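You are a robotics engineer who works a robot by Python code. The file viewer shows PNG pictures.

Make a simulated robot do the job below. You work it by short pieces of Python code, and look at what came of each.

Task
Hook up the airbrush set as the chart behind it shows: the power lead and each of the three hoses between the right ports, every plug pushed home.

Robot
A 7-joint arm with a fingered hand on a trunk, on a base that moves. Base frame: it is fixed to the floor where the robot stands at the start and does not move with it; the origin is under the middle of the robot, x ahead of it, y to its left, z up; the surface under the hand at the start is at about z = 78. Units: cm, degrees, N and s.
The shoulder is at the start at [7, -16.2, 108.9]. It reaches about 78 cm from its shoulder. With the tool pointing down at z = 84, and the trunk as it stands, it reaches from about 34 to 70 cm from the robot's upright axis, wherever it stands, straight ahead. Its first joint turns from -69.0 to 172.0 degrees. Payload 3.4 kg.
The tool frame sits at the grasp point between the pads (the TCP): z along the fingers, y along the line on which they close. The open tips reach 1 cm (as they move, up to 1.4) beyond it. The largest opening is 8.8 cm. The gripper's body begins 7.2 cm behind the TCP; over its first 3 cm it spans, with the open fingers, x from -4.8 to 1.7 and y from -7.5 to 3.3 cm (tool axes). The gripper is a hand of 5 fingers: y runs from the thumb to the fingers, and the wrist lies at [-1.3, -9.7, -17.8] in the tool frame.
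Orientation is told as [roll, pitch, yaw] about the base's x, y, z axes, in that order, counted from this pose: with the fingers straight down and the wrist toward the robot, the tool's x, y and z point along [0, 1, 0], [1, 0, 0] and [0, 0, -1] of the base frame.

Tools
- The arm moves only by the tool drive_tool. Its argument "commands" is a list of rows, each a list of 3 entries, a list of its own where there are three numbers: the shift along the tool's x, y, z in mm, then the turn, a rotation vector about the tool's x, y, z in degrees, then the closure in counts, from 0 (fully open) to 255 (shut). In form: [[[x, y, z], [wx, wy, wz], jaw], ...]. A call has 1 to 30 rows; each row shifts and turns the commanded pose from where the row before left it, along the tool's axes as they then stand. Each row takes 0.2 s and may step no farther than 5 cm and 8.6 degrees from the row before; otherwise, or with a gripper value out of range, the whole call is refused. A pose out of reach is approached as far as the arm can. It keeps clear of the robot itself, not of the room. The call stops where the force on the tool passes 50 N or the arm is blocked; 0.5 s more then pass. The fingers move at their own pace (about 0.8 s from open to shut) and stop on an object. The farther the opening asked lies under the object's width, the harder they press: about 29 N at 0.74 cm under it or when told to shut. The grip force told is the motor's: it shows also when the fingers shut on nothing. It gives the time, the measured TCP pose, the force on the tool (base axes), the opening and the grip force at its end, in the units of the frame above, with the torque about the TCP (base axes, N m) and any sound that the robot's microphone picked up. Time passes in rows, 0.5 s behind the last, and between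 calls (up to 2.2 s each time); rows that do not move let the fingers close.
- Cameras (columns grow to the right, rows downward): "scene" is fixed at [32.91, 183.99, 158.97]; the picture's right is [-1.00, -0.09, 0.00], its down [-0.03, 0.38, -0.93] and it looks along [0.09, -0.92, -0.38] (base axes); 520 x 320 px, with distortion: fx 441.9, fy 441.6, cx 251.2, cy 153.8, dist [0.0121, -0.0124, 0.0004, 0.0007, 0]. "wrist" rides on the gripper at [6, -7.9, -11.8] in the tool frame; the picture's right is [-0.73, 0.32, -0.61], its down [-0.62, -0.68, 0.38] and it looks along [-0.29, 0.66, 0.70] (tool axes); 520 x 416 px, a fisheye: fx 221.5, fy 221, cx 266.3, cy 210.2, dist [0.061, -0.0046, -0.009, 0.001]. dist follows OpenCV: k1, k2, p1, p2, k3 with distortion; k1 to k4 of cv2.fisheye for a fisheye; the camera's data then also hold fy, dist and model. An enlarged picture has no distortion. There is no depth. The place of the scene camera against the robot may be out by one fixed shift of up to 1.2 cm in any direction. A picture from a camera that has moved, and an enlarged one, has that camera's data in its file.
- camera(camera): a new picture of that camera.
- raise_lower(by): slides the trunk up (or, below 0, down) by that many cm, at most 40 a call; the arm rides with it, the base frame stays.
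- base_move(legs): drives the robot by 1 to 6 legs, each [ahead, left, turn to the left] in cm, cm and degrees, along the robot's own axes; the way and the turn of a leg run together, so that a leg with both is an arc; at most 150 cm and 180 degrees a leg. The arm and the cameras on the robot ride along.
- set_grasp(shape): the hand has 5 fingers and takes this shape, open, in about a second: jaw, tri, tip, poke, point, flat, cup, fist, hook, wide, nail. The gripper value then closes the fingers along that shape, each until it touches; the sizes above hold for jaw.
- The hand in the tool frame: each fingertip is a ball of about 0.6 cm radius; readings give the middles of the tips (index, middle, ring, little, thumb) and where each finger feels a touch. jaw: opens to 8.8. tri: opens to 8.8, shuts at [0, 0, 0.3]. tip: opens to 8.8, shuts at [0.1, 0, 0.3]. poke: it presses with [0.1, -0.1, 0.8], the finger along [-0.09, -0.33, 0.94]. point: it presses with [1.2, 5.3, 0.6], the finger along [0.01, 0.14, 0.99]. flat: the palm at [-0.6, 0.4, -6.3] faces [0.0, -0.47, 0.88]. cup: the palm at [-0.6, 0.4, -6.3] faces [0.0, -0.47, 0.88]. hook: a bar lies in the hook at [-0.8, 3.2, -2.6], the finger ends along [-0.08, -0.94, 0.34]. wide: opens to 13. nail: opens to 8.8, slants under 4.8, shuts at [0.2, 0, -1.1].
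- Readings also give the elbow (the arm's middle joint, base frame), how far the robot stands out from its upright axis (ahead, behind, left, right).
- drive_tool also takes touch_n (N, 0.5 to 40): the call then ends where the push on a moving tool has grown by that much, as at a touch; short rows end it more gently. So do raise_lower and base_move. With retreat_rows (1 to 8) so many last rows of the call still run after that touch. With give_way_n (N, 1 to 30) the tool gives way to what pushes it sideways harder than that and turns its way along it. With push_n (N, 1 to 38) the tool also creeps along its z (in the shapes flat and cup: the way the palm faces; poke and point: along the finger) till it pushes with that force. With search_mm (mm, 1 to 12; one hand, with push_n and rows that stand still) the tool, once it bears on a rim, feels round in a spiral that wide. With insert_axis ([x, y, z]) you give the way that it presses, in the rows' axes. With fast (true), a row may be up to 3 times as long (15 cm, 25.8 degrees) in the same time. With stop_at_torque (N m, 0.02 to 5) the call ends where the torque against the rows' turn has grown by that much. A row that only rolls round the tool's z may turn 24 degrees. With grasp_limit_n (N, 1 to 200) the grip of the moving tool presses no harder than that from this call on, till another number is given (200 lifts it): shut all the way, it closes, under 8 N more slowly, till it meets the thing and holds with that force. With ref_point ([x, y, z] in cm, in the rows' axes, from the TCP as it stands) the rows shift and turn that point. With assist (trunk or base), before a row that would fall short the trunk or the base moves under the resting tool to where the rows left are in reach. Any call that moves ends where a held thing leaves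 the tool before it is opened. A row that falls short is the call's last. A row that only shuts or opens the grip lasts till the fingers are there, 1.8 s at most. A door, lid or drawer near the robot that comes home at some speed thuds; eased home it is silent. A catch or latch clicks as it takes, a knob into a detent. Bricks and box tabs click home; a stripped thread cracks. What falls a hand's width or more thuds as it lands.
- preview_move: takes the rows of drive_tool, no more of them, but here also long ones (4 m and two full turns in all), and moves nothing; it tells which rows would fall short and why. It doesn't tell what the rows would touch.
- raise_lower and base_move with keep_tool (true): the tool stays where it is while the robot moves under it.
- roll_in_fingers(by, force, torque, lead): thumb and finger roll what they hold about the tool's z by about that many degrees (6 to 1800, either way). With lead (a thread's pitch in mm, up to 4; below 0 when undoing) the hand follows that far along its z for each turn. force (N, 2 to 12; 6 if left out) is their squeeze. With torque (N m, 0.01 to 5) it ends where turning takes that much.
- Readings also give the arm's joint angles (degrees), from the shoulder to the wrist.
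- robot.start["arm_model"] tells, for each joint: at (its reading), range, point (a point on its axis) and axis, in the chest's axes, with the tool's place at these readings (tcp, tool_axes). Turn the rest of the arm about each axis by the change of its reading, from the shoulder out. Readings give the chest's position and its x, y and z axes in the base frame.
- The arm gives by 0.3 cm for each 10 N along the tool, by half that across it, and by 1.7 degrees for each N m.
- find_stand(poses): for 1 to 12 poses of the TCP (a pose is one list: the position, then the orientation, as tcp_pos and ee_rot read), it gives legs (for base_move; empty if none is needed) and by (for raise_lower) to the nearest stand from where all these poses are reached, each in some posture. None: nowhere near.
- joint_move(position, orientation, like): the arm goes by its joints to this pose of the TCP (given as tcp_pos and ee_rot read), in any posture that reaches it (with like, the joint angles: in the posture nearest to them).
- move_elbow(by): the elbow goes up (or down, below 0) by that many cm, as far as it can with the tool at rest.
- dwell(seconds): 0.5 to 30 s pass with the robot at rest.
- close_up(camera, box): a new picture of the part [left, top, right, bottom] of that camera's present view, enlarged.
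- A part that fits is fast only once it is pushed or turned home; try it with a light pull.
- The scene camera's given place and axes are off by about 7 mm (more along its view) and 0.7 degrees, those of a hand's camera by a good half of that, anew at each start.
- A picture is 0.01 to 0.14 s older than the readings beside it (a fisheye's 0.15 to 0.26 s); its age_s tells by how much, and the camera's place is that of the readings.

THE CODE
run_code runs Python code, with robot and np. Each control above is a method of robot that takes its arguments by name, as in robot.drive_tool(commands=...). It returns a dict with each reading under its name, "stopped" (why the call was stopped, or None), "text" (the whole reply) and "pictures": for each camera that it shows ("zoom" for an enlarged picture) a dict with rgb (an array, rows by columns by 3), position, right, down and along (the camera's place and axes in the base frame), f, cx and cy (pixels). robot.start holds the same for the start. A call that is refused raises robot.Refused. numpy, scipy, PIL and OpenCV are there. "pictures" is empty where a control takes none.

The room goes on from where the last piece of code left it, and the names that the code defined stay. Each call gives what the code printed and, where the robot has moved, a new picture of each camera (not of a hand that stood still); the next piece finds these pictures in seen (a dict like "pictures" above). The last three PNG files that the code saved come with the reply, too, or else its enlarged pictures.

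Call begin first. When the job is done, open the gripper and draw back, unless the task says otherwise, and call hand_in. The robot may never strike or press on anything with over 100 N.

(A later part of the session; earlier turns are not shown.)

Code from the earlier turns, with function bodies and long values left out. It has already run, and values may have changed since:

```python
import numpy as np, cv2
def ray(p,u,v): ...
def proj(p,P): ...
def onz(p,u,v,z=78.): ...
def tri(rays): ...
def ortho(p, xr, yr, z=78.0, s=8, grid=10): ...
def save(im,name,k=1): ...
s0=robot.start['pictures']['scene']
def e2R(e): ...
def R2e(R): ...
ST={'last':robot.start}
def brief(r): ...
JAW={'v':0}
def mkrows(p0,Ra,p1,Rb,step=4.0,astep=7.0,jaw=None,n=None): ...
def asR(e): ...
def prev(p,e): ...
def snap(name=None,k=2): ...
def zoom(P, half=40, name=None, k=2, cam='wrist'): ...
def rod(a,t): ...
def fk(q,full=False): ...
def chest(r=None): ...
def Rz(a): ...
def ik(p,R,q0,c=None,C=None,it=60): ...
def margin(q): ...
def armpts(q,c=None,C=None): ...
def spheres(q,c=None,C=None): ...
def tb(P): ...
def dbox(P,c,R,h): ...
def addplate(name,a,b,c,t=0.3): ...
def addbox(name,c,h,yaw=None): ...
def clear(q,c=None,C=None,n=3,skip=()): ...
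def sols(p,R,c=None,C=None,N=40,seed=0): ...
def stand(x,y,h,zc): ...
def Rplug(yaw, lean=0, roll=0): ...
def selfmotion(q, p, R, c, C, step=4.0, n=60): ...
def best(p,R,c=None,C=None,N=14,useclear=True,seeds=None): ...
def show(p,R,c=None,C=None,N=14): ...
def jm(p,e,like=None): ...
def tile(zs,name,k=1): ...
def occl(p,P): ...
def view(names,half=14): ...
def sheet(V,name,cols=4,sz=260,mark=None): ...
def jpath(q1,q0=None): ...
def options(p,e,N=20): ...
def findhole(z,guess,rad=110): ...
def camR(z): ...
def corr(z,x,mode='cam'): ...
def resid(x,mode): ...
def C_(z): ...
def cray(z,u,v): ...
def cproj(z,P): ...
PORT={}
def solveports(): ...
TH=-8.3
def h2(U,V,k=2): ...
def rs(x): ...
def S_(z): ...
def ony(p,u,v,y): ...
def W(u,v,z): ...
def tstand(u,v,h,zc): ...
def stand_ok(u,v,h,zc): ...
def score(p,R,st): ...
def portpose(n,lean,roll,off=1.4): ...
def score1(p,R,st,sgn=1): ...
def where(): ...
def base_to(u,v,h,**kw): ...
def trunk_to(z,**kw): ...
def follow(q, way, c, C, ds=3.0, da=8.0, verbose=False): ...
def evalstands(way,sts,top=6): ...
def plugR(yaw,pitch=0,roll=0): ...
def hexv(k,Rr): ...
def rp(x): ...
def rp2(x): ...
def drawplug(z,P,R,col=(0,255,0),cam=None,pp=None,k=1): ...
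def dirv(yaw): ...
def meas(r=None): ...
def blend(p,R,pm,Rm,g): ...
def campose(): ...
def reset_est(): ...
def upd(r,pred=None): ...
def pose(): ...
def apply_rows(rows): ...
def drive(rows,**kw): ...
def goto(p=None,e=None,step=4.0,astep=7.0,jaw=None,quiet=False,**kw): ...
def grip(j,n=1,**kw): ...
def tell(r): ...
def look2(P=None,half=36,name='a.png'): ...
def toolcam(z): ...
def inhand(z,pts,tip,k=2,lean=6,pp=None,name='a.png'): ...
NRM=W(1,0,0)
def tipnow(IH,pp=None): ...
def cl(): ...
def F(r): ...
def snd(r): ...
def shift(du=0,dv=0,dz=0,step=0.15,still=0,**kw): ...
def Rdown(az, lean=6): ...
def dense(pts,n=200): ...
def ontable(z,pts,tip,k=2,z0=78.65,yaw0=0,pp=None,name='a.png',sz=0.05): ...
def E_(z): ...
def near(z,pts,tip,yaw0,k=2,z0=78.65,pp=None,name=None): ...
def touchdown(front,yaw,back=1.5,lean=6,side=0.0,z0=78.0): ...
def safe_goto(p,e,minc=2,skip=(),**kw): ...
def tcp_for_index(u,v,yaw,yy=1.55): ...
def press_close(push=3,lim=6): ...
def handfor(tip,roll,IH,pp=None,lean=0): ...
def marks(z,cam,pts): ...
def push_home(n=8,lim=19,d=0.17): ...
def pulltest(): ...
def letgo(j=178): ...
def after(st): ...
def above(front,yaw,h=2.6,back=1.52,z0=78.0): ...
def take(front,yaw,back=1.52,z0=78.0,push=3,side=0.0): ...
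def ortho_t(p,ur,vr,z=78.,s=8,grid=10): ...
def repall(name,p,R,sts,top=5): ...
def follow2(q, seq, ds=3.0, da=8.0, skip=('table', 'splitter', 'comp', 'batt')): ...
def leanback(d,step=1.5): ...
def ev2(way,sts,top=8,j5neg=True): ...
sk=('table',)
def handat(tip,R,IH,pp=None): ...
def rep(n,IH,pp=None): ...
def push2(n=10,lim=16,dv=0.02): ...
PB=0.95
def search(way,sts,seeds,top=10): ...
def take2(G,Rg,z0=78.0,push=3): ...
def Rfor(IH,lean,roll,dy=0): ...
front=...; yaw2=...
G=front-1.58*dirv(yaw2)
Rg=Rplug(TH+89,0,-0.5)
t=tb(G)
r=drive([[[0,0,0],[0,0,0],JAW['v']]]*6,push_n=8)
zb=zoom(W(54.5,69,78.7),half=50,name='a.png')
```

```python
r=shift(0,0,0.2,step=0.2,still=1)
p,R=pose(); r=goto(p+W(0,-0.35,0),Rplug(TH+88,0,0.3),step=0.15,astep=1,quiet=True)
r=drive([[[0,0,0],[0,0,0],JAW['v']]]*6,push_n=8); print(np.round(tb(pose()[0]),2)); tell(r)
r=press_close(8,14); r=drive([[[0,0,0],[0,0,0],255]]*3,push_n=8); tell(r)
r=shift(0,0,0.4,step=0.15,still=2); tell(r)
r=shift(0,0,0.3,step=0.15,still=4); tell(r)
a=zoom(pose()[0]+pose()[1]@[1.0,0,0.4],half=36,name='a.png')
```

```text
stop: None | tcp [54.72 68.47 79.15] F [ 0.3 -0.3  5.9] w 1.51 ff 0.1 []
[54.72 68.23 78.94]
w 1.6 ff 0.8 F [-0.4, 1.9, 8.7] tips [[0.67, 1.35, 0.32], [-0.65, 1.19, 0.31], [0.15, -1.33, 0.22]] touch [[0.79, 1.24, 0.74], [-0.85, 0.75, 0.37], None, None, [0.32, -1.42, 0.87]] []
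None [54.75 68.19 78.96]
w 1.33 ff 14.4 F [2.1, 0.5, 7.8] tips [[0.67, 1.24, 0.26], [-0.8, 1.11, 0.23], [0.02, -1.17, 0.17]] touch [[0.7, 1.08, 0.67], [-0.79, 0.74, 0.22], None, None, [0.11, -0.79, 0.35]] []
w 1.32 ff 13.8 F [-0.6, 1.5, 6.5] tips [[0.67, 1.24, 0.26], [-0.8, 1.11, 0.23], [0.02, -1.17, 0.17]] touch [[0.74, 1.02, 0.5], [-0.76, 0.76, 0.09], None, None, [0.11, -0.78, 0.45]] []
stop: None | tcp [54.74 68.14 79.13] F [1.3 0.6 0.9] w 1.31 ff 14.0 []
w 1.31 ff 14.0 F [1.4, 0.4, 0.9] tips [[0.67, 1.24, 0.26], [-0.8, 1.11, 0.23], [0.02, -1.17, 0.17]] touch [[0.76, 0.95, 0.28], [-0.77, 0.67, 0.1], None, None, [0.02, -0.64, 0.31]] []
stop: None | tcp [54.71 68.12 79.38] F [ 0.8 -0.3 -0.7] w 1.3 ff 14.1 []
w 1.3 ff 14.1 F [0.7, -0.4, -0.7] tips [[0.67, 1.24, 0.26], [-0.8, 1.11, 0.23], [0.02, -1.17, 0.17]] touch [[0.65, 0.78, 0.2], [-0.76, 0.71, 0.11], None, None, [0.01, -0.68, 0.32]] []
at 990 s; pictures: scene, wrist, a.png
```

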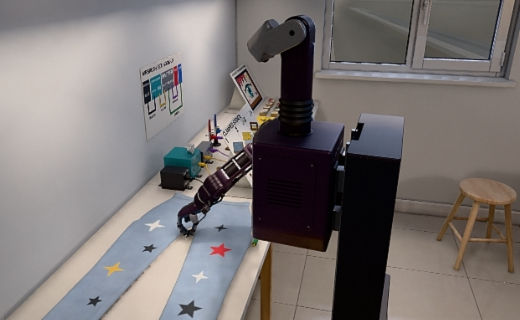

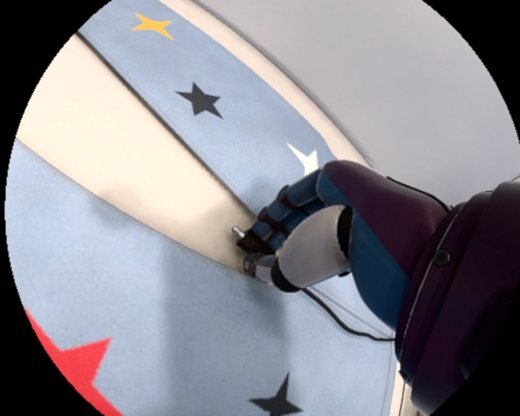

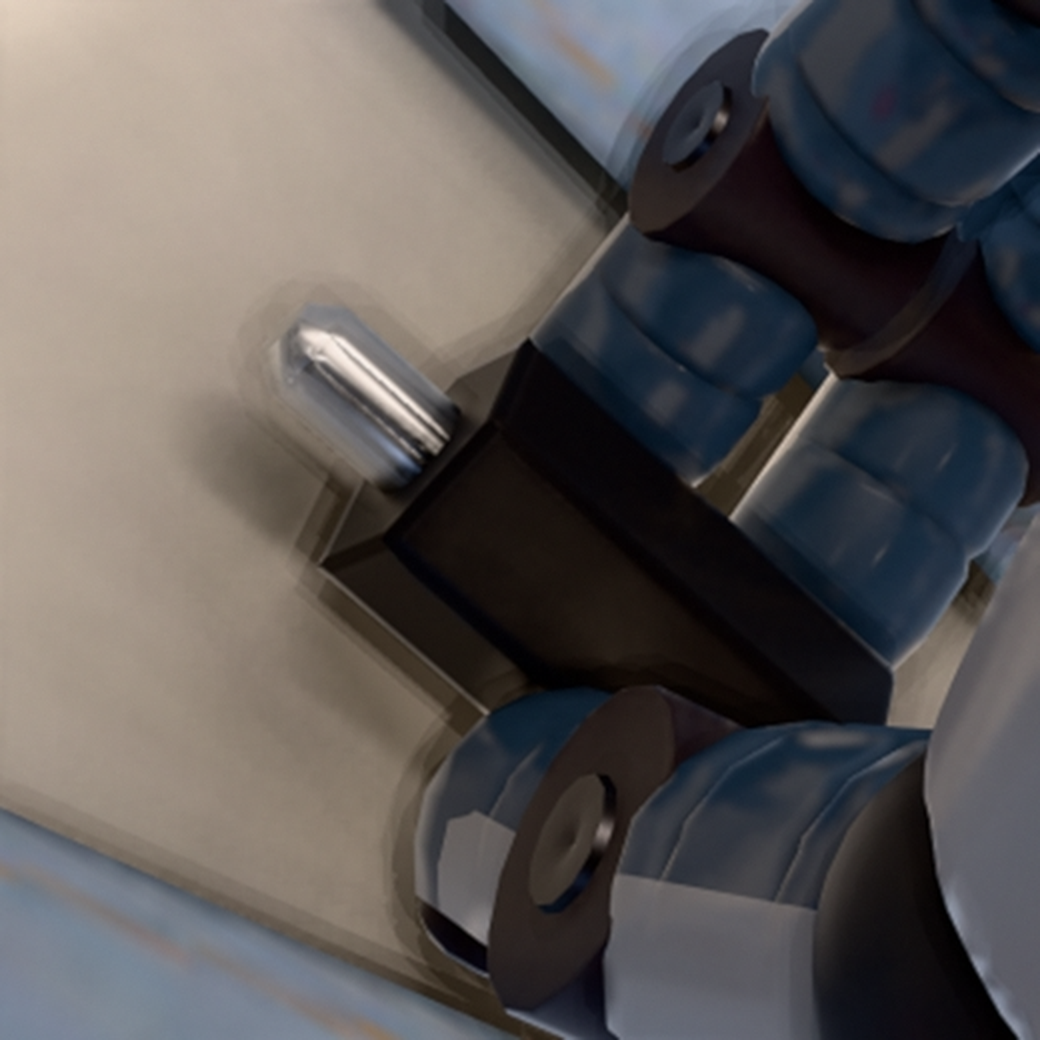

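```python
q0=np.array(ST['last']['joint angles'],float); p0,R0_=pose(); sA=where()
c0=(W(55,67,83),Rplug(TH+82,0,3)); c1=(W(58,60,86),Rplug(TH+55,0,14)); c2=(W(60,50,88),Rplug(TH+25,0,20)); c3=(W(61.5,40,89),Rplug(TH+5,2,20)); c4=(W(62.3,27,88),Rplug(TH,2,16)); c5=(W(63.3,26.3,83),Rplug(TH,0,14)); c6=(W(65.6,26.3,83),Rplug(TH-2,7,14))
sB=(14,98,8,125); sC=(19,85,22,127); sD=(21.5,74,25,127)
seq=[(p0,R0_,sA),(*c0,sA),(*c1,sA),(*c1,sB),(*c2,sB),(*c2,sC),(*c3,sC),(*c3,sD),(*c4,sD),(*c5,sD),(*c6,sD)]
q=follow2(q0,seq,skip=('table',)); print(clear(q,*tstand(*sD),n=6,skip=sk))
```

```text
0 [  52   68  -86   91 -136   33 -129] 23 (23.9, 'fore', 'sign')
   1 [  74   61 -103   71 -109   45 -128] 34 (18.6, 'flange', 'sign')
   2 [  59   82  -96   99 -130   48  -98] 33 (17.7, 'fore', 'sign')
   3 [  68   79 -100   73 -104   53 -103] 28 (10.1, 'flange', 'sign')
   4 [  13   98  -65  108 -124   45  -57] 28 (10.1, 'flange', 'sign')
   5 [  0 101 -60  89 -99  34 -65] 40 (4.5, 'flange', 'sign')
   6 [  -7  104  -55  113 -123   41  -28] 31 (4.5, 'flange', 'sign')
   7 [   0  102  -69   89 -104   29  -52] 35 (3.4, 'fing', 'fin2')
   8 [   8   91  -72   77 -107   35  -57] 46 (1.9, 'palm', 'comp')
   9 [   8   90  -72   77 -112   32  -47] 49 (0.5, 'thumb', 'comp')
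[(0.5, 'thumb', 'comp'), (0.6, 'palm', 'comp'), (1.0, 'fing', 'comp'), (1.7, 'palm', 'gauge'), (2.3, 'flange', 'gauge'), (2.5, 'thumb', 'gauge')]
at 990 s; pictures: none, as the robot has not moved
```

```python
r=safe_goto(*c0,step=0.6,astep=2.5,skip=sk); tell(r)
r=safe_goto(*c1,step=0.9,astep=2.5,skip=sk)
r=base_to(*sB[:3],keep_tool=True)
r=safe_goto(*c2,step=0.9,astep=2.5,skip=sk)
r=base_to(*sC[:3],keep_tool=True); r=trunk_to(127,keep_tool=True); cl()
r=safe_goto(*c3,step=0.9,astep=2.5,skip=sk); cl(); tell(r)
z1=zoom(tuple(proj(S_(s0),W(58,42,83))),half=60,cam='scene',name='b.png')
```

```text
t 991.3 stop None pos [64.08, 58.41, 82.91] rot [-0.5, 3.1, -16.5] F [0.4, 0.0, -1.1] T [0.0, 0.01, -0.01] w 1.27 ff 13.7
   q [61.7, 67.8, -98.8, 92.9, -140.1, 31.7, -121.3] elb [34.05, 56.72, 116.47] base [26.24, 104.12, -14.5] chest [26.45, 103.76, 123.64]
w 1.27 ff 13.7 F [0.4, 0.0, -1.1] tips [[0.67, 1.24, 0.26], [-0.79, 1.13, 0.34], [0.06, -1.05, 0.13]] touch [[0.71, 0.76, 0.21], [-0.73, 0.67, 0.09], None, None, [-0.13, -0.71, 0.28]] []
t 994.1 stop None pos [66.12, 51.03, 85.75] rot [-0.6, 14.0, -43.5] F [0.2, 0.5, 0.4] T [0.02, 0.0, -0.03] w 1.21 ff 13.8
   q [69.7, 61.1, -96.5, 72.5, -113.3, 48.5, -126.9] elb [38.26, 57.75, 117.05] base [26.23, 104.12, -14.5] chest [26.49, 103.74, 123.64]
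t 998.9 stop None pos [65.89, 50.97, 85.83] rot [-0.6, 14.0, -43.7] F [0.9, 0.7, -1.0] T [0.02, 0.04, 0.01] w 1.11 ff 14.1
   q [64.1, 82.7, -99.3, 102.0, -129.8, 51.1, -97.3] elb [40.35, 48.06, 120.68] base [27.89, 94.96, -0.1] chest [28.24, 94.51, 123.72]
   stand [ 13.9  98.    8.2 123.7]
t 1002.0 stop None pos [66.7, 40.98, 88.16] rot [0.1, 20.1, -73.2] F [0.3, 0.1, -0.5] T [0.02, -0.02, 0.02] w 1.14 ff 13.7
   q [66.0, 80.6, -94.1, 76.8, -106.3, 57.1, -101.8] elb [41.76, 48.54, 120.39] base [27.89, 94.96, -0.1] chest [28.25, 94.5, 123.72]
t 1007.8 stop None pos [66.7, 41.02, 88.19] rot [-0.2, 20.2, -73.1] F [0.0, -0.1, 0.6] T [-0.02, -0.01, -0.01] w 1.11 ff 13.7
   q [56.6, 102.1, -96.5, 113.7, -120.8, 56.7, -67.0] elb [45.73, 36.79, 124.8] base [31.38, 81.44, 13.5] chest [31.16, 81.21, 123.11]
   stand [ 19.3  85.1  21.8 123.1]
t 1009.0 stop None pos [66.69, 41.03, 88.14] rot [-0.2, 20.2, -73.1] F [0.1, -0.1, 0.2] T [0.02, -0.02, -0.01] w 1.11 ff 14.2
   q [55.0, 97.3, -101.3, 109.2, -124.8, 51.6, -62.5] elb [47.62, 37.12, 127.14] base [31.38, 81.45, 13.5] chest [31.3, 81.28, 126.78]
[(10.1, 'fore', 'sign'), (10.5, 'flange', 'sign'), (10.9, 'palm', 'batt'), (11.0, 'fing', 'batt')]
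t 1012.5 stop None pos [66.73, 30.67, 89.0] rot [2.2, 19.8, -93.2] F [0.3, 0.4, -0.5] T [0.0, -0.01, 0.01] w 1.17 ff 13.9
   q [53.3, 99.5, -100.6, 91.0, -107.7, 45.5, -66.9] elb [46.47, 36.73, 127.89] base [31.38, 81.45, 13.5] chest [31.3, 81.25, 126.78]
[(4.7, 'flange', 'sign'), (5.5, 'fore', 'sign'), (5.6, 'wrist', 'sign'), (6.5, 'fing', 'fin2')]
w 1.17 ff 13.9 F [0.3, 0.4, -0.5] tips [[0.71, 1.04, 0.29], [-0.78, 1.01, 0.26], [0.05, -1.01, 0.2]] touch [[0.64, 0.79, 0.25], [-0.65, 0.7, 0.17], None, None, [0.0, -0.62, 0.24]] []
at 1013 s; pictures: scene, wrist, b.png
```

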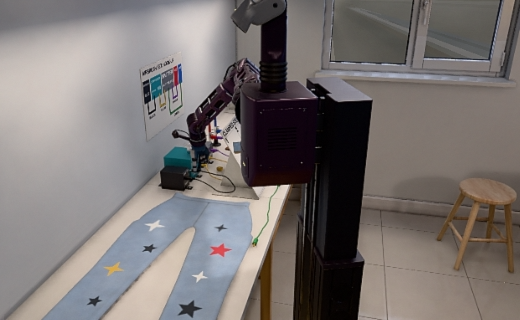

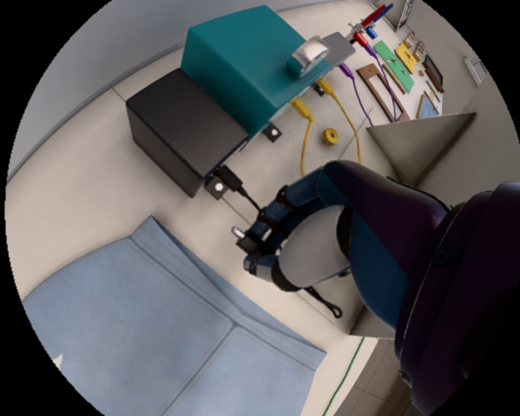

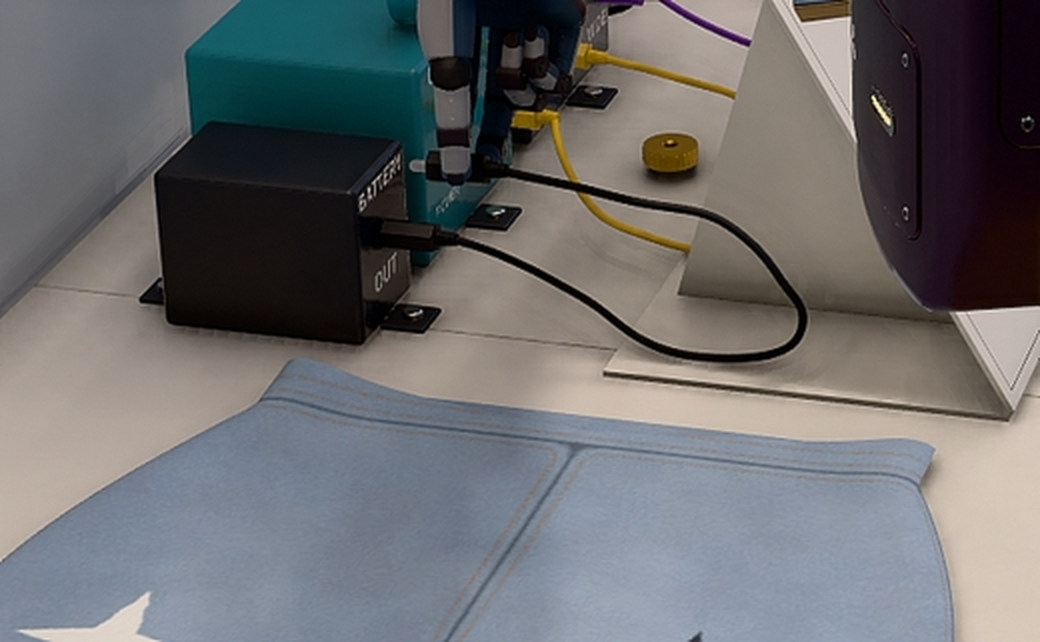

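```python
r=base_to(*sD[:3],keep_tool=True); cl()
r=safe_goto(W(62.3,33,88),Rplug(TH+2,2,18),step=0.9,astep=2.5,skip=sk)
r=safe_goto(W(62.5,26.6,85.5),Rplug(TH,2,15),step=0.8,astep=2.5,skip=sk); cl(); tell(r)
z1=zoom(tuple(proj(S_(s0),W(58,32,83))),half=50,cam='scene',name='b.png')
a=zoom(pose()[0]+pose()[1]@[1.0,0,0.4],half=36,name='a.png')
```

```text
t 1016.2 stop None pos [66.56, 30.79, 88.98] rot [1.7, 20.2, -93.2] F [0.0, 0.1, 0.4] T [0.02, -0.01, -0.01] w 1.16 ff 13.8
   q [50.4, 101.2, -99.0, 113.8, -123.1, 54.5, -39.0] elb [49.03, 26.3, 128.77] base [31.7, 70.39, 16.6] chest [31.77, 69.84, 126.73]
   stand [ 21.2  74.2  24.9 126.7]
[(4.6, 'flange', 'sign'), (5.2, 'fore', 'sign'), (5.5, 'wrist', 'sign'), (6.3, 'fing', 'fin2')]
t 1018.2 stop None pos [66.51, 23.69, 87.93] rot [2.0, 17.9, -96.0] F [-0.2, 0.7, 0.1] T [-0.02, 0.01, 0.03] w 1.15 ff 13.8
   q [47.6, 101.8, -100.6, 101.2, -117.8, 46.1, -47.3] elb [49.14, 26.43, 128.79] base [31.7, 70.39, 16.6] chest [31.77, 69.82, 126.73]
t 1020.4 stop None pos [65.85, 17.41, 85.58] rot [1.9, 14.8, -98.6] F [0.9, -0.9, -0.2] T [0.0, -0.02, -0.01] w 1.15 ff 14.1
   q [44.1, 97.4, -104.3, 86.3, -111.9, 37.8, -53.1] elb [50.51, 26.55, 126.95] base [31.7, 70.39, 16.6] chest [31.78, 69.82, 126.73]
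[(3.4, 'fore', 'sign'), (3.7, 'fing', 'comp'), (3.7, 'thumb', 'comp'), (3.9, 'palm', 'comp')]
w 1.15 ff 14.1 F [0.9, -0.9, -0.2] tips [[0.71, 1.04, 0.29], [-0.74, 1.04, 0.29], [0.05, -1.01, 0.2]] touch [[0.81, 0.75, 0.19], [-0.81, 0.73, 0.19], None, None, [0.0, -0.62, 0.2]] []
at 1020 s; pictures: scene, wrist, b.png, a.png
```

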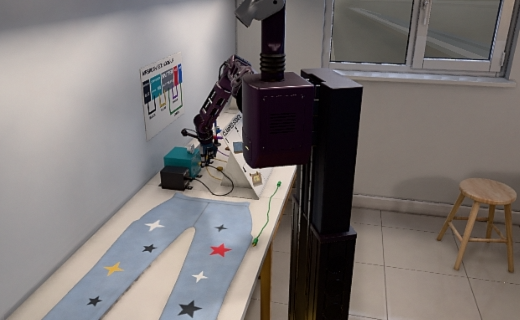

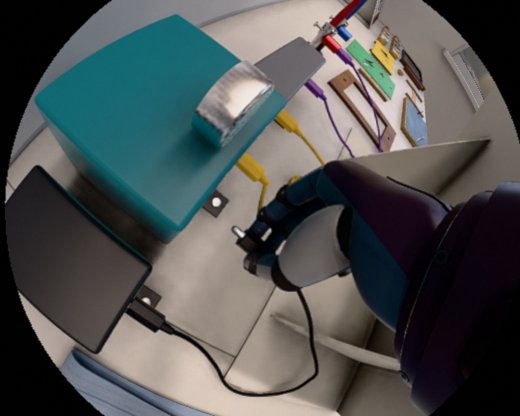

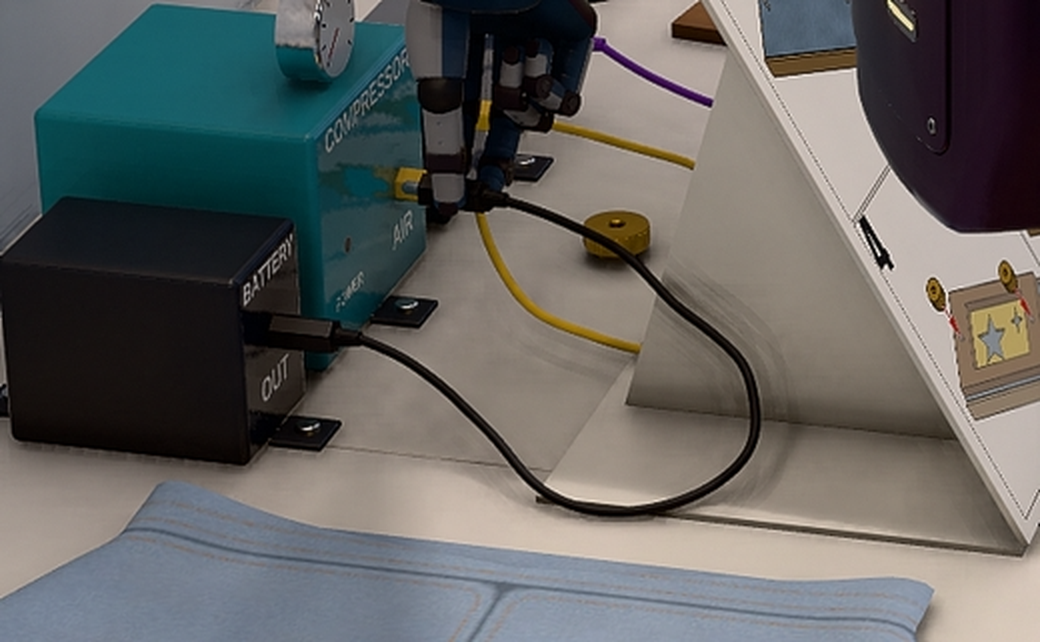

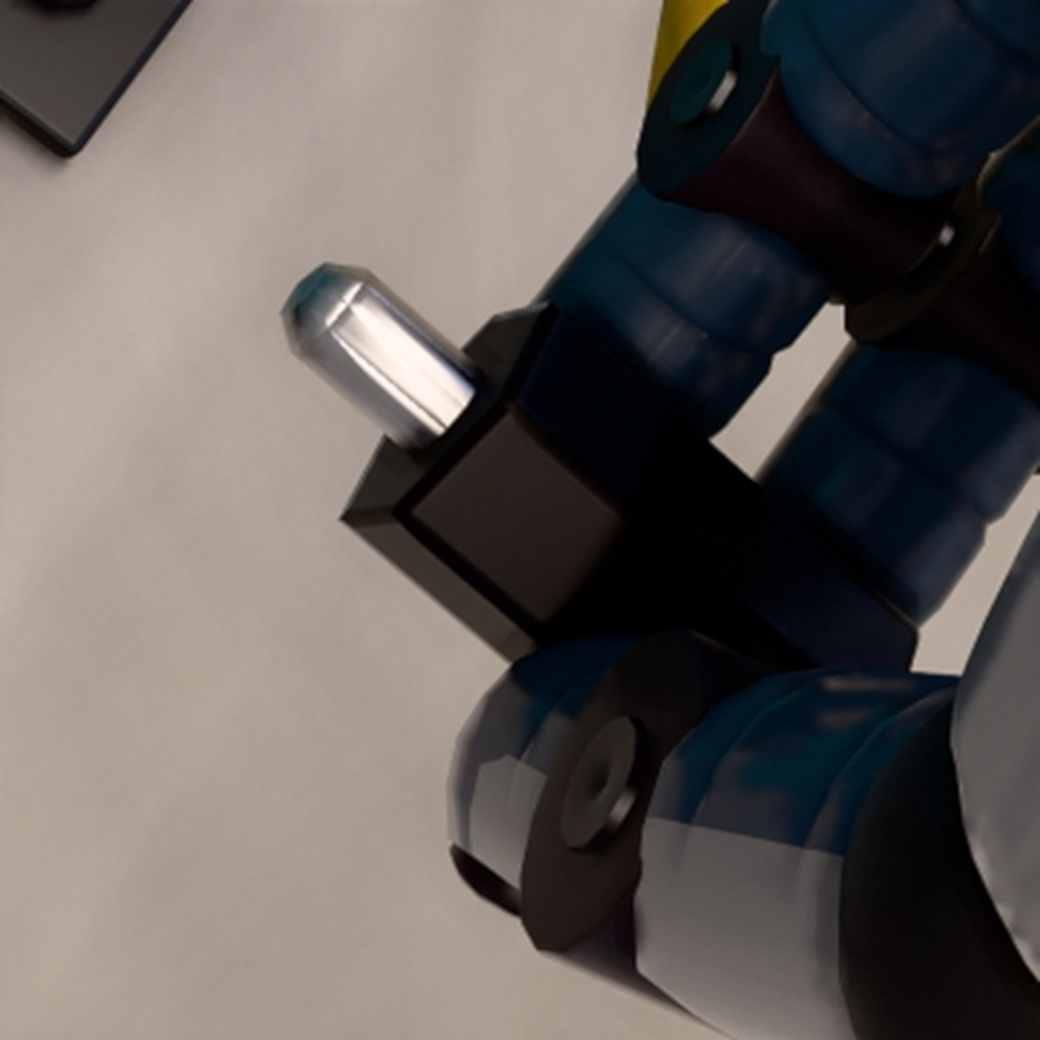

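```python
IH=inhand(a,[(4,0,(497,315)),(3,0,(552,300)),(2,0,(508,402)),(1,0,(395,512)),(0,0,(340,517)),(3,1,(918,628))],(307,290),lean=0,pp=PB,name='b.png')
zc=zoom((215,200),half=70,name='a.png')
```

```text
front [ 1.46 -0.02  0.33] yaw,pitch,roll [ -3.5  -0.2 -48.4] sd [0.02 0.04 0.06 0.44 0.63 0.78] res [-0.1  0.5  0.7  1.3 -0.6 -0.   0.6  0.4  1.4  0.2 -0.6 -0.4 -1.4 -2.
 -0.5 -0.2 -0.4 -0. ]
at 1020 s; pictures: b.png, a.png
```

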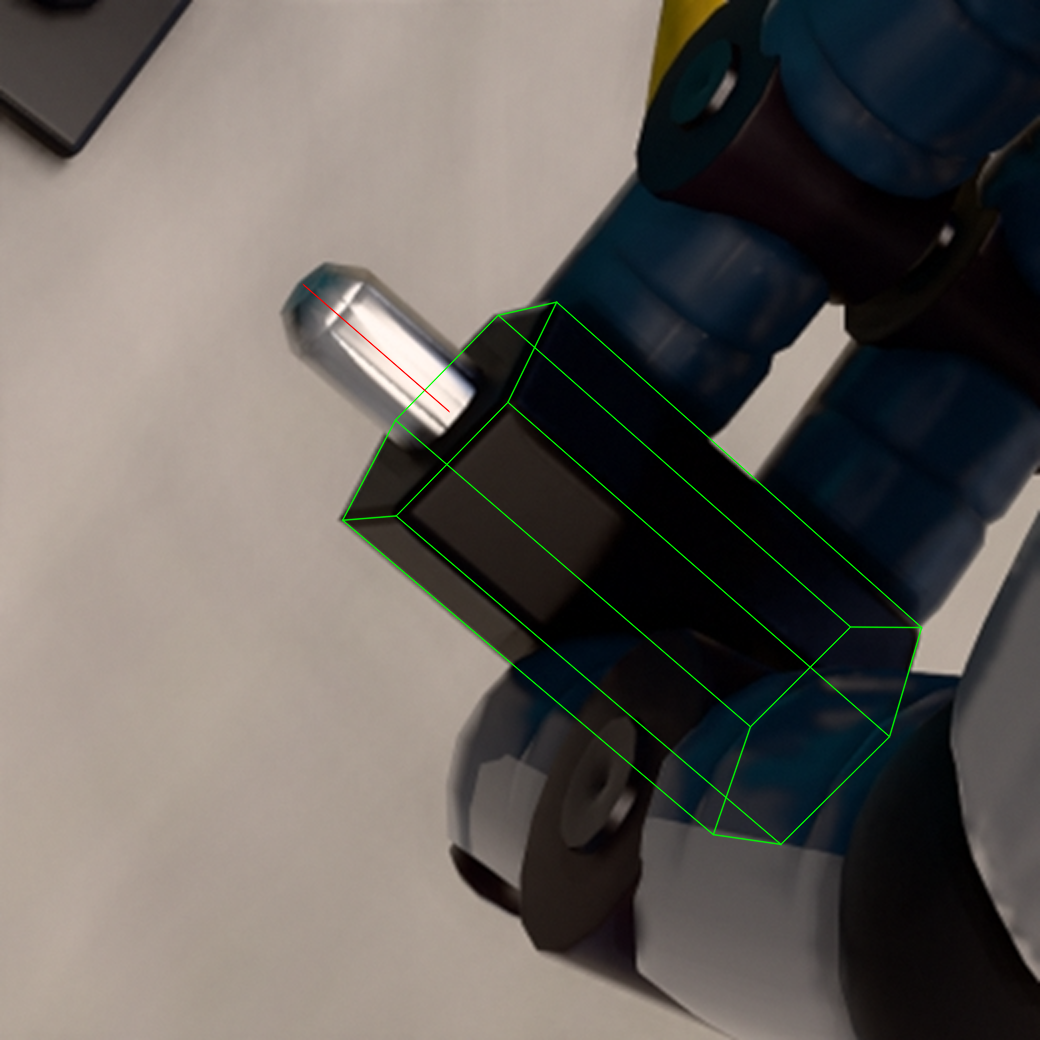

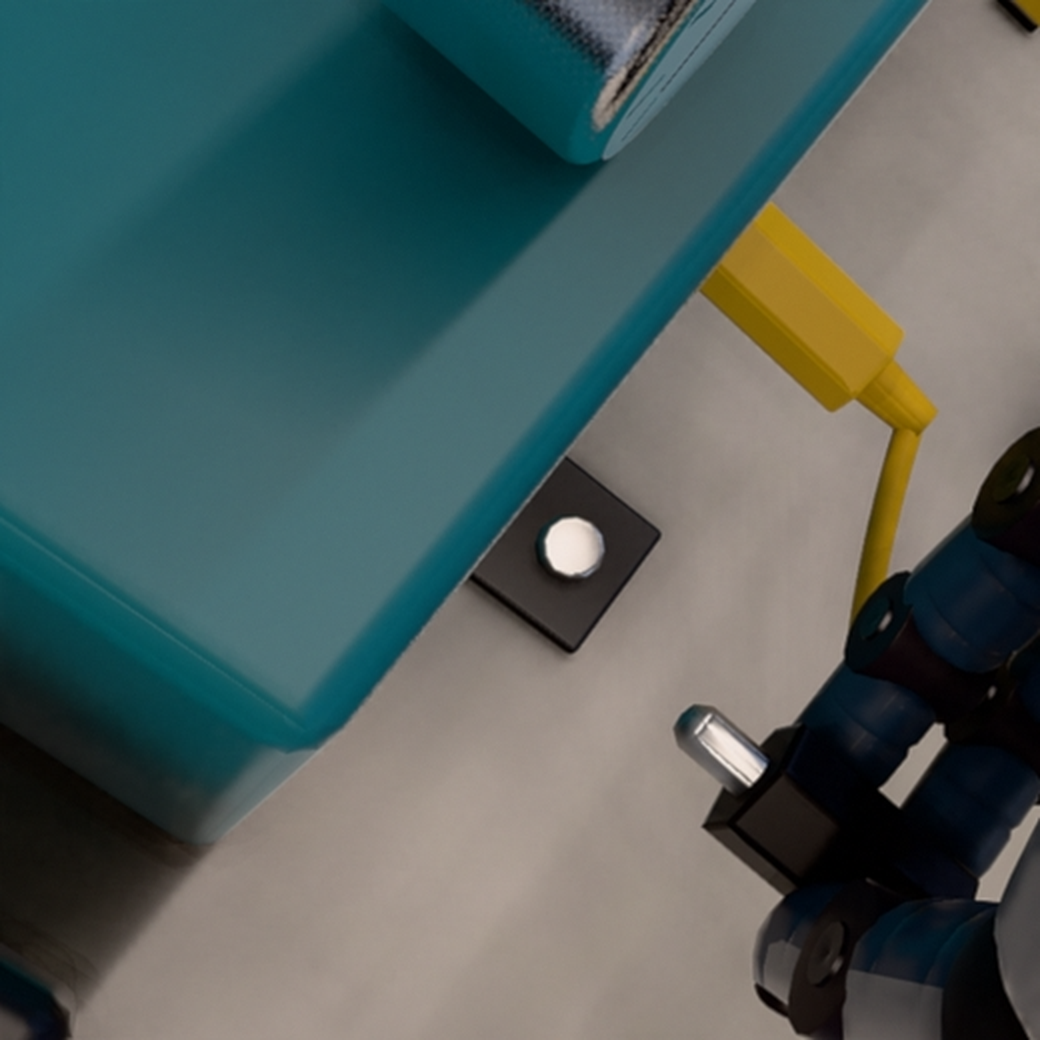

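```python
for z in (78.0,78.25):
    A=tb(onz(E_(zc),*h2(661,534,2),z)); B=tb(onz(E_(zc),*h2(570,651,2),z)); print('foot',z,np.round(A,2),np.round(B,2),'mid v',round((A[1]+B[1])/2,2))
for z in (82.6,82.8,83.0): print('AIR plug rear',z,np.round(tb(onz(E_(zc),*h2(868,372,2),z)),2))
Rh=Rfor(IH,2,14,dy=0)
Ph=handat(W(66.1,26.45,82.72),Rh,IH,PB); print(tb(Ph))
r=goto(Ph-0.6*NRM+W(0,0,0.6),Rh,step=0.4,astep=2,touch_n=4)
r=goto(Ph,Rh,step=0.25,touch_n=4); r=grip(255,2); cl()
a,c=look2(PORT['power']-0.6*NRM,half=50); rep('power',IH,PB)
```

```text
foot 78.0 [65.34 22.09 78.  ] [65.41 24.47 78.  ] mid v 23.28
foot 78.25 [65.37 22.2  78.25] [65.44 24.55 78.25] mid v 23.38
AIR plug rear 82.6 [64.93 20.39 82.6 ]
AIR plug rear 82.8 [64.96 20.53 82.8 ]
AIR plug rear 83.0 [65.   20.66 83.  ]
plug axis [1.    0.    0.016]
[63.68857714 26.2661301  82.96896244]
t 1022.1 stop None pos [66.1, 16.91, 83.47] rot [2.0, 14.2, -94.4] F [-0.4, 0.3, -0.6] T [-0.03, 0.02, 0.04] w 1.15 ff 13.7
   q [42.3, 93.6, -106.1, 81.9, -113.7, 33.1, -54.0] elb [51.79, 27.13, 125.8] base [31.7, 70.39, 16.6] chest [31.78, 69.82, 126.73]
t 1023.4 stop None pos [66.72, 16.9, 83.08] rot [2.0, 14.3, -94.4] F [-0.1, 0.0, 0.2] T [-0.01, -0.03, 0.04] w 1.15 ff 14.3
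   q [42.2, 92.1, -105.9, 79.8, -112.4, 33.1, -55.0] elb [52.63, 27.35, 124.98] base [31.7, 70.39, 16.6] chest [31.78, 69.83, 126.73]
[(1.7, 'palm', 'comp'), (2.2, 'thumb', 'comp'), (2.4, 'fing', 'comp'), (2.8, 'fore', 'sign')]
tipnow [66.06 26.42 82.73] port px [751. 260.] tipnow px [804. 287.] wrist tip [285. 275.] port [244. 216.]
at 1024 s; pictures: scene, wrist, a.png
```

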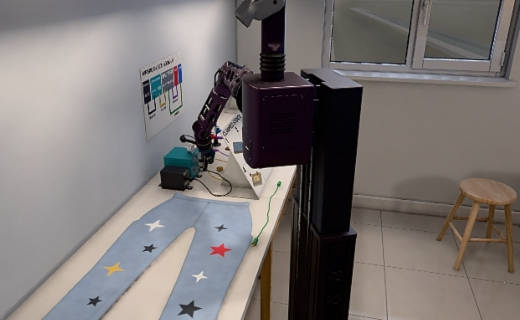

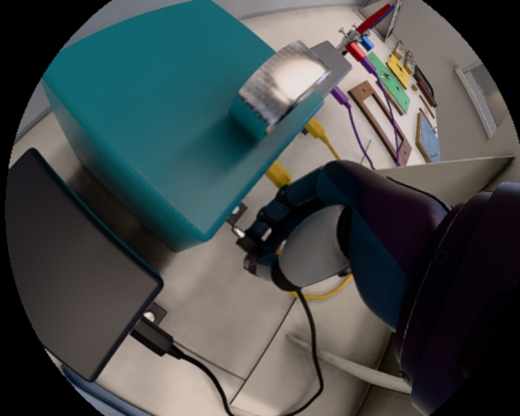

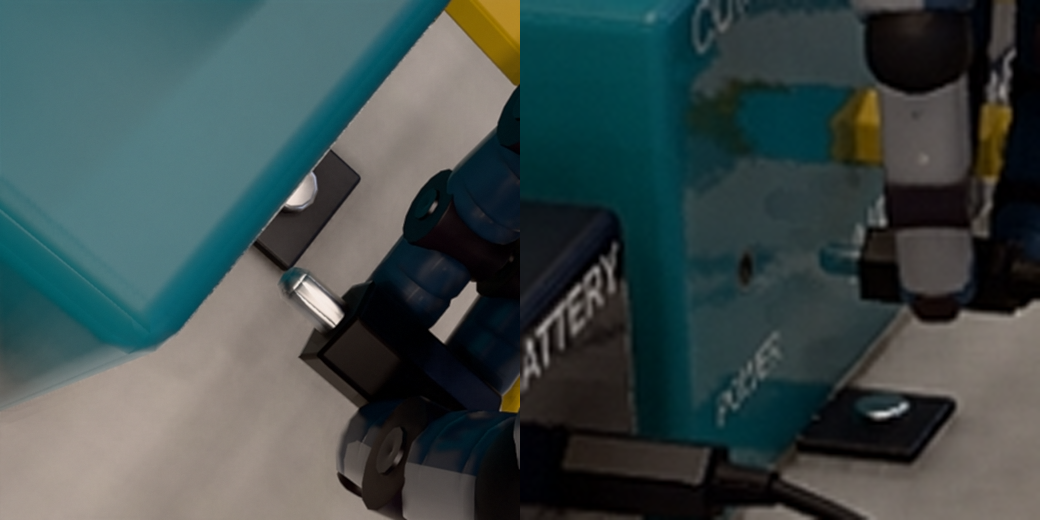

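```python
zs=zoom(tuple(proj(S_(s0),W(67,25,83))),half=43,cam='scene')
def onu(cam,u_,v_,U):
    o,d=ray(cam,u_,v_); return o+d*(U-tb(o)[0])/(Rz(-TH)@d)[0]
# POWER in this crop, AIR from its spacing in the earlier crop (same scale): (+125,-143)
Pp=onu(S_(c),745-520,270,67.0); Pa_=onu(S_(c),745+125-520,270-143,67.0); print(tb(Pp),tb(Pa_),tb(Pp)-tb(Pa_))
print(tb(onz(S_(c),745-520,270,83.0))-tb(onz(S_(c),745+125-520,270-143,83.0)))
for z in (88.5,88.8): print('top corner',z,np.round(tb(onz(E_(a),138,322,z)),2))
for z in (78.0,78.25): print('foot',z,np.round((tb(onz(E_(a),360,178,z))+tb(onz(E_(a),288,272,z)))/2,2))
print('tip scene ray',tb(onu(S_(c),820-520,258,65.7)))
```

```text
[67.         26.72789169 83.10458891] [67.         20.27476736 83.0078754 ] [0.         6.45312433 0.09671351]
[0.07942246 6.25364649 0.        ]
top corner 88.5 [67.76 29.56 88.5 ]
top corner 88.8 [67.79 29.63 88.8 ]
foot 78.0 [65.19 23.4  78.  ]
foot 78.25 [65.24 23.51 78.25]
tip scene ray [65.7        26.49912884 83.34403081]
at 1024 s; pictures: 1827_zoom.png
```

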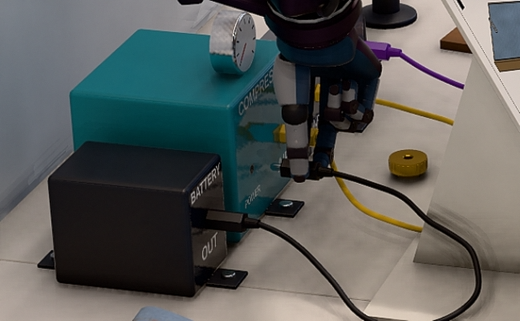

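```python
r=shift(0.45,0.18,-0.27,step=0.2,still=1,touch_n=4)
r=shift(0.5,0,0,step=0.2,still=2,touch_n=4)
a,c=look2(PORT['power']-0.6*NRM,half=50); rep('power',IH,PB); cl()
```

```text
stop: None | tcp [64.07 26.46 82.73] F [-0.1  0.2  1.4] w 1.14 ff 13.8 []
stop: None | tcp [64.57 26.47 82.74] F [ 1.  -0.3  0.1] w 1.1 ff 14.4 []
tipnow [66.99 26.66 82.5 ] port px [751. 260.] tipnow px [749. 301.] wrist tip [216. 250.] port [245. 220.]
[(0.8, 'palm', 'comp'), (1.3, 'thumb', 'comp'), (1.5, 'fing', 'comp'), (1.9, 'palm', 'gauge')]
at 1026 s; pictures: scene, wrist, a.png
```

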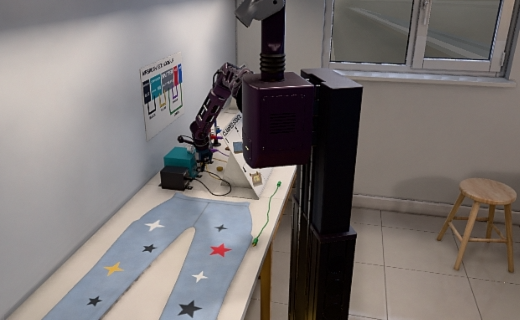

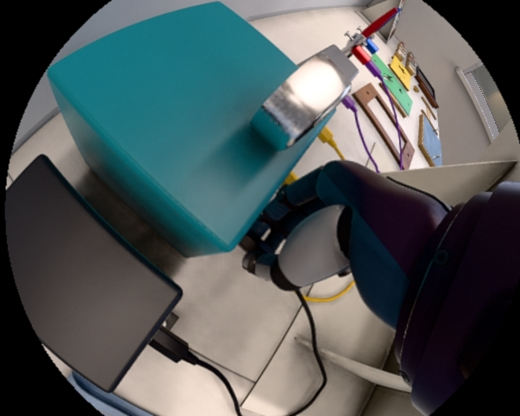

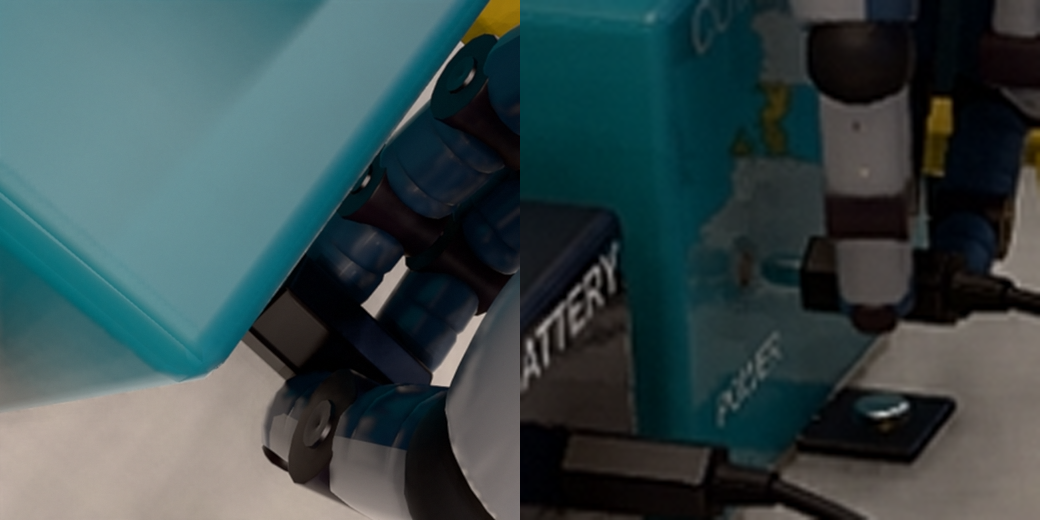

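```python
for i in range(4):
    r=shift(0.2,0,0,step=0.2,still=3)
    if F(r)[0]<-3.5: break
a,c=look2(PORT['power']-0.6*NRM,half=50); rep('power',IH,PB); tell(r); cl()
```

```text
stop: None | tcp [64.8  26.48 82.75] F [-0.6  0.6 -0.7] w 1.1 ff 13.4 []
stop: None | tcp [65.02 26.47 82.77] F [-1.4  0.3 -1.6] w 1.09 ff 14.2 []
stop: None | tcp [65.21 26.48 82.76] F [-2.5 -0.4  0.1] w 1.09 ff 13.5 []
stop: None | tcp [65.39 26.49 82.75] F [-5.1  0.3  0.4] w 1.09 ff 14.1 []
tipnow [67.8  26.68 82.51] port px [751. 260.] tipnow px [704. 297.] wrist tip [166. 215.] port [242. 225.]
w 1.09 ff 14.1 F [-5.0, 1.0, 0.4] tips [[0.76, 1.05, 0.27], [-0.73, 1.03, 0.34], [-0.07, -1.05, 0.22]] touch [[0.8, 0.82, 0.21], [-0.71, 0.72, 0.23], None, None, [-0.14, -0.64, 0.12]] []
[(0.1, 'palm', 'comp'), (0.5, 'thumb', 'comp'), (0.8, 'fing', 'comp'), (1.1, 'palm', 'gauge')]
at 1030 s; pictures: scene, wrist, a.png
```

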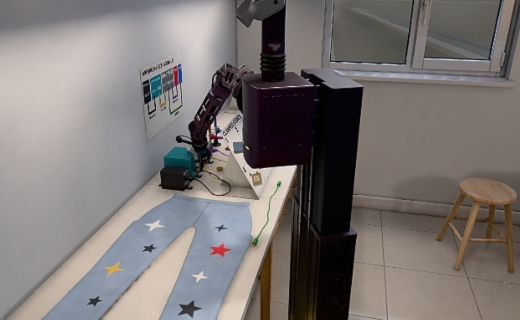

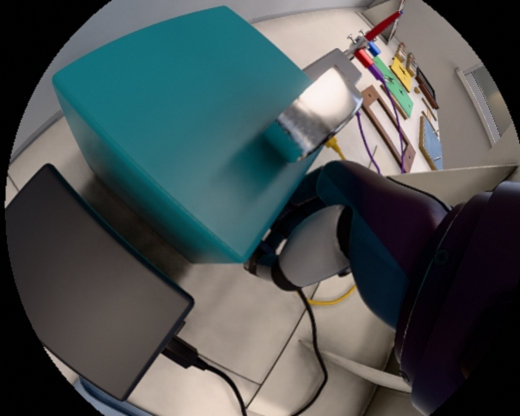

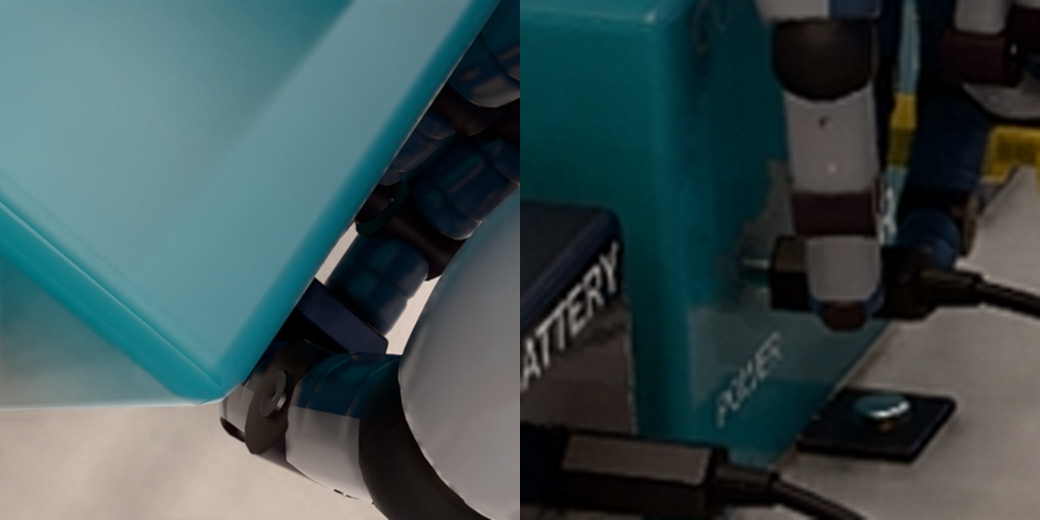

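```python
r=grip(255,1,grasp_limit_n=8); tell(r)
r=leanback(3.5); r=shift(0.05,0,0.05,still=1); r=leanback(3.5); cl()
p,R=pose(); r=goto(p,Rz(-4)@R,astep=1); r=grip(255,2); tell(r); print(R2e(pose()[1])); cl()
a,c=look2(PORT['power']-0.6*NRM,half=50)
```

```text
w 1.1 ff 8.5 F [-3.7, -0.4, 0.2] tips [[0.76, 1.05, 0.27], [-0.83, 1.07, 0.32], [-0.07, -1.05, 0.22]] touch [[0.73, 0.7, 0.23], [-0.71, 0.62, 0.24], None, None, [0.04, -0.57, 0.27]] []
t 1031.3 stop None pos [68.61, 16.89, 82.7] rot [5.4, 14.1, -93.6] F [-2.9, 1.4, -0.7] T [0.01, 0.01, -0.02] w 1.08 ff 7.5
   q [41.9, 90.8, -105.4, 78.3, -114.9, 30.8, -51.4] elb [52.84, 27.31, 124.78] base [31.7, 70.39, 16.6] chest [31.73, 69.9, 126.71]
F [-2.7  0.  -1.4]
stop: None | tcp [65.42 26.49 82.77] F [-3.6 -0.1 -0.6] w 1.08 ff 8.2 []
t 1033.4 stop None pos [68.61, 16.94, 82.71] rot [9.1, 13.6, -92.8] F [-2.6, 0.9, -0.8] T [0.04, 0.04, -0.01] w 1.09 ff 7.7
   q [40.9, 91.6, -106.2, 80.5, -124.1, 27.9, -40.9] elb [52.23, 27.26, 124.93] base [31.7, 70.39, 16.6] chest [31.74, 69.9, 126.71]
F [-3.1  0.8  0.1]
[(0.8, 'palm', 'comp'), (1.1, 'thumb', 'comp'), (1.2, 'fing', 'comp'), (1.9, 'palm', 'gauge')]
t 1034.9 stop None pos [68.57, 16.88, 82.86] rot [9.1, 13.5, -96.5] F [-1.9, 1.5, -1.7] T [0.04, 0.02, 0.04] w 1.17 ff 8.8
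   q [41.1, 91.3, -105.7, 80.4, -121.7, 30.0, -39.9] elb [52.27, 27.17, 124.64] base [31.7, 70.39, 16.6] chest [31.74, 69.92, 126.71]
w 1.17 ff 8.0 F [-2.2, 1.6, -1.1] tips [[0.68, 1.1, 0.21], [-0.81, 1.13, 0.25], [-0.02, -0.96, 0.23]] touch [[0.89, 0.74, 0.2], [-0.79, 0.69, 0.22], None, None, [-0.01, -0.6, 0.26]] []
[  9.09352324  13.51378336 -96.62726898]
[(0.9, 'palm', 'comp'), (1.0, 'thumb', 'comp'), (1.3, 'fing', 'comp'), (2.1, 'palm', 'gauge')]
at 1035 s; pictures: scene, wrist, a.png
```

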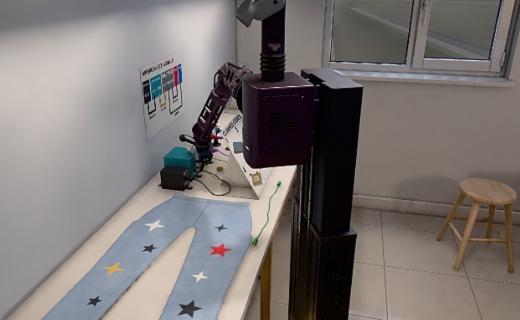

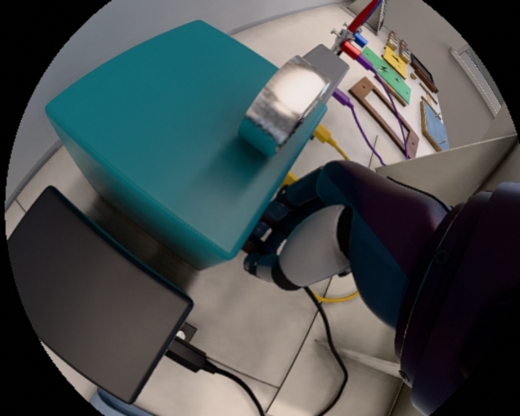

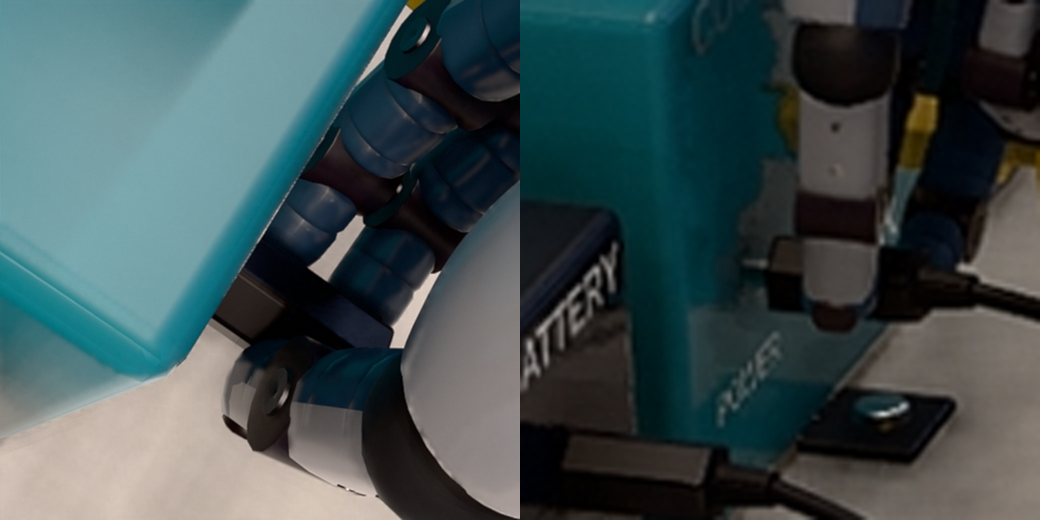

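```python
r=shift(0,0.08,0.07,still=1)
r=grip(255,1,grasp_limit_n=22); tell(r)
r=push2(n=8,lim=16,dv=0.02)
a,c=look2(PORT['power']-0.6*NRM,half=50); cl()
```

```text
stop: None | tcp [65.4  26.57 82.83] F [-3.6  1.1 -1.2] w 1.18 ff 7.8 []
w 1.06 ff 21.6 F [-2.7, 0.6, -0.5] tips [[0.75, 1.14, 0.32], [-1.1, 0.92, 0.22], [-0.04, -0.88, 0.17]] touch [[0.84, 0.81, 0.24], [-1.1, 0.57, 0.16], None, None, [0.06, -0.7, 0.21]] []
stop: None | tcp [65.52 26.59 82.88] F [-4.9  0.3 -1.6] w 0.98 ff 21.8 []
    [[0.75, 1.14, 0.32], [-0.84, 1.01, 0.28], [0.11, -0.97, 0.19]]
stop: None | tcp [65.63 26.58 82.85] F [-7.1 -0.1 -1.7] w 0.98 ff 22.1 []
    [[0.75, 1.14, 0.32], [-0.69, 0.9, 0.29], [0.03, -0.95, 0.15]]
stop: None | tcp [65.68 26.56 82.84] F [-9.9 -0.3 -1.4] w 0.9 ff 22.3 []
    [[0.78, 0.97, 0.22], [-0.39, 1.01, 0.22], [0.12, -0.83, 0.2]]
stop: None | tcp [65.78 26.55 82.82] F [-12.1   0.   -1.1] w 0.94 ff 21.9 []
    [[0.78, 0.97, 0.22], [-0.39, 1.01, 0.22], [0.1, -0.94, 0.19]]
stop: None | tcp [65.92 26.56 82.82] F [-8.6  0.5 -1.3] w 0.94 ff 21.8 ['heard: snap']
    [[0.73, 1.03, 0.38], [-0.5, 0.8, 0.24], [0.25, -1.05, 0.24]]
w 0.94 ff 21.8 F [-8.4, 1.7, -1.3] tips [[0.73, 1.03, 0.38], [-0.5, 0.8, 0.24], [0.25, -1.05, 0.24]] touch [[0.81, 0.67, 0.24], [-0.39, 0.58, 0.18], None, None, [0.03, -0.57, 0.16]] ['heard: snap']
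[(0.4, 'palm', 'comp'), (0.4, 'thumb', 'comp'), (0.7, 'fing', 'comp'), (1.5, 'palm', 'gauge')]
at 1042 s; pictures: scene, wrist, a.png
```

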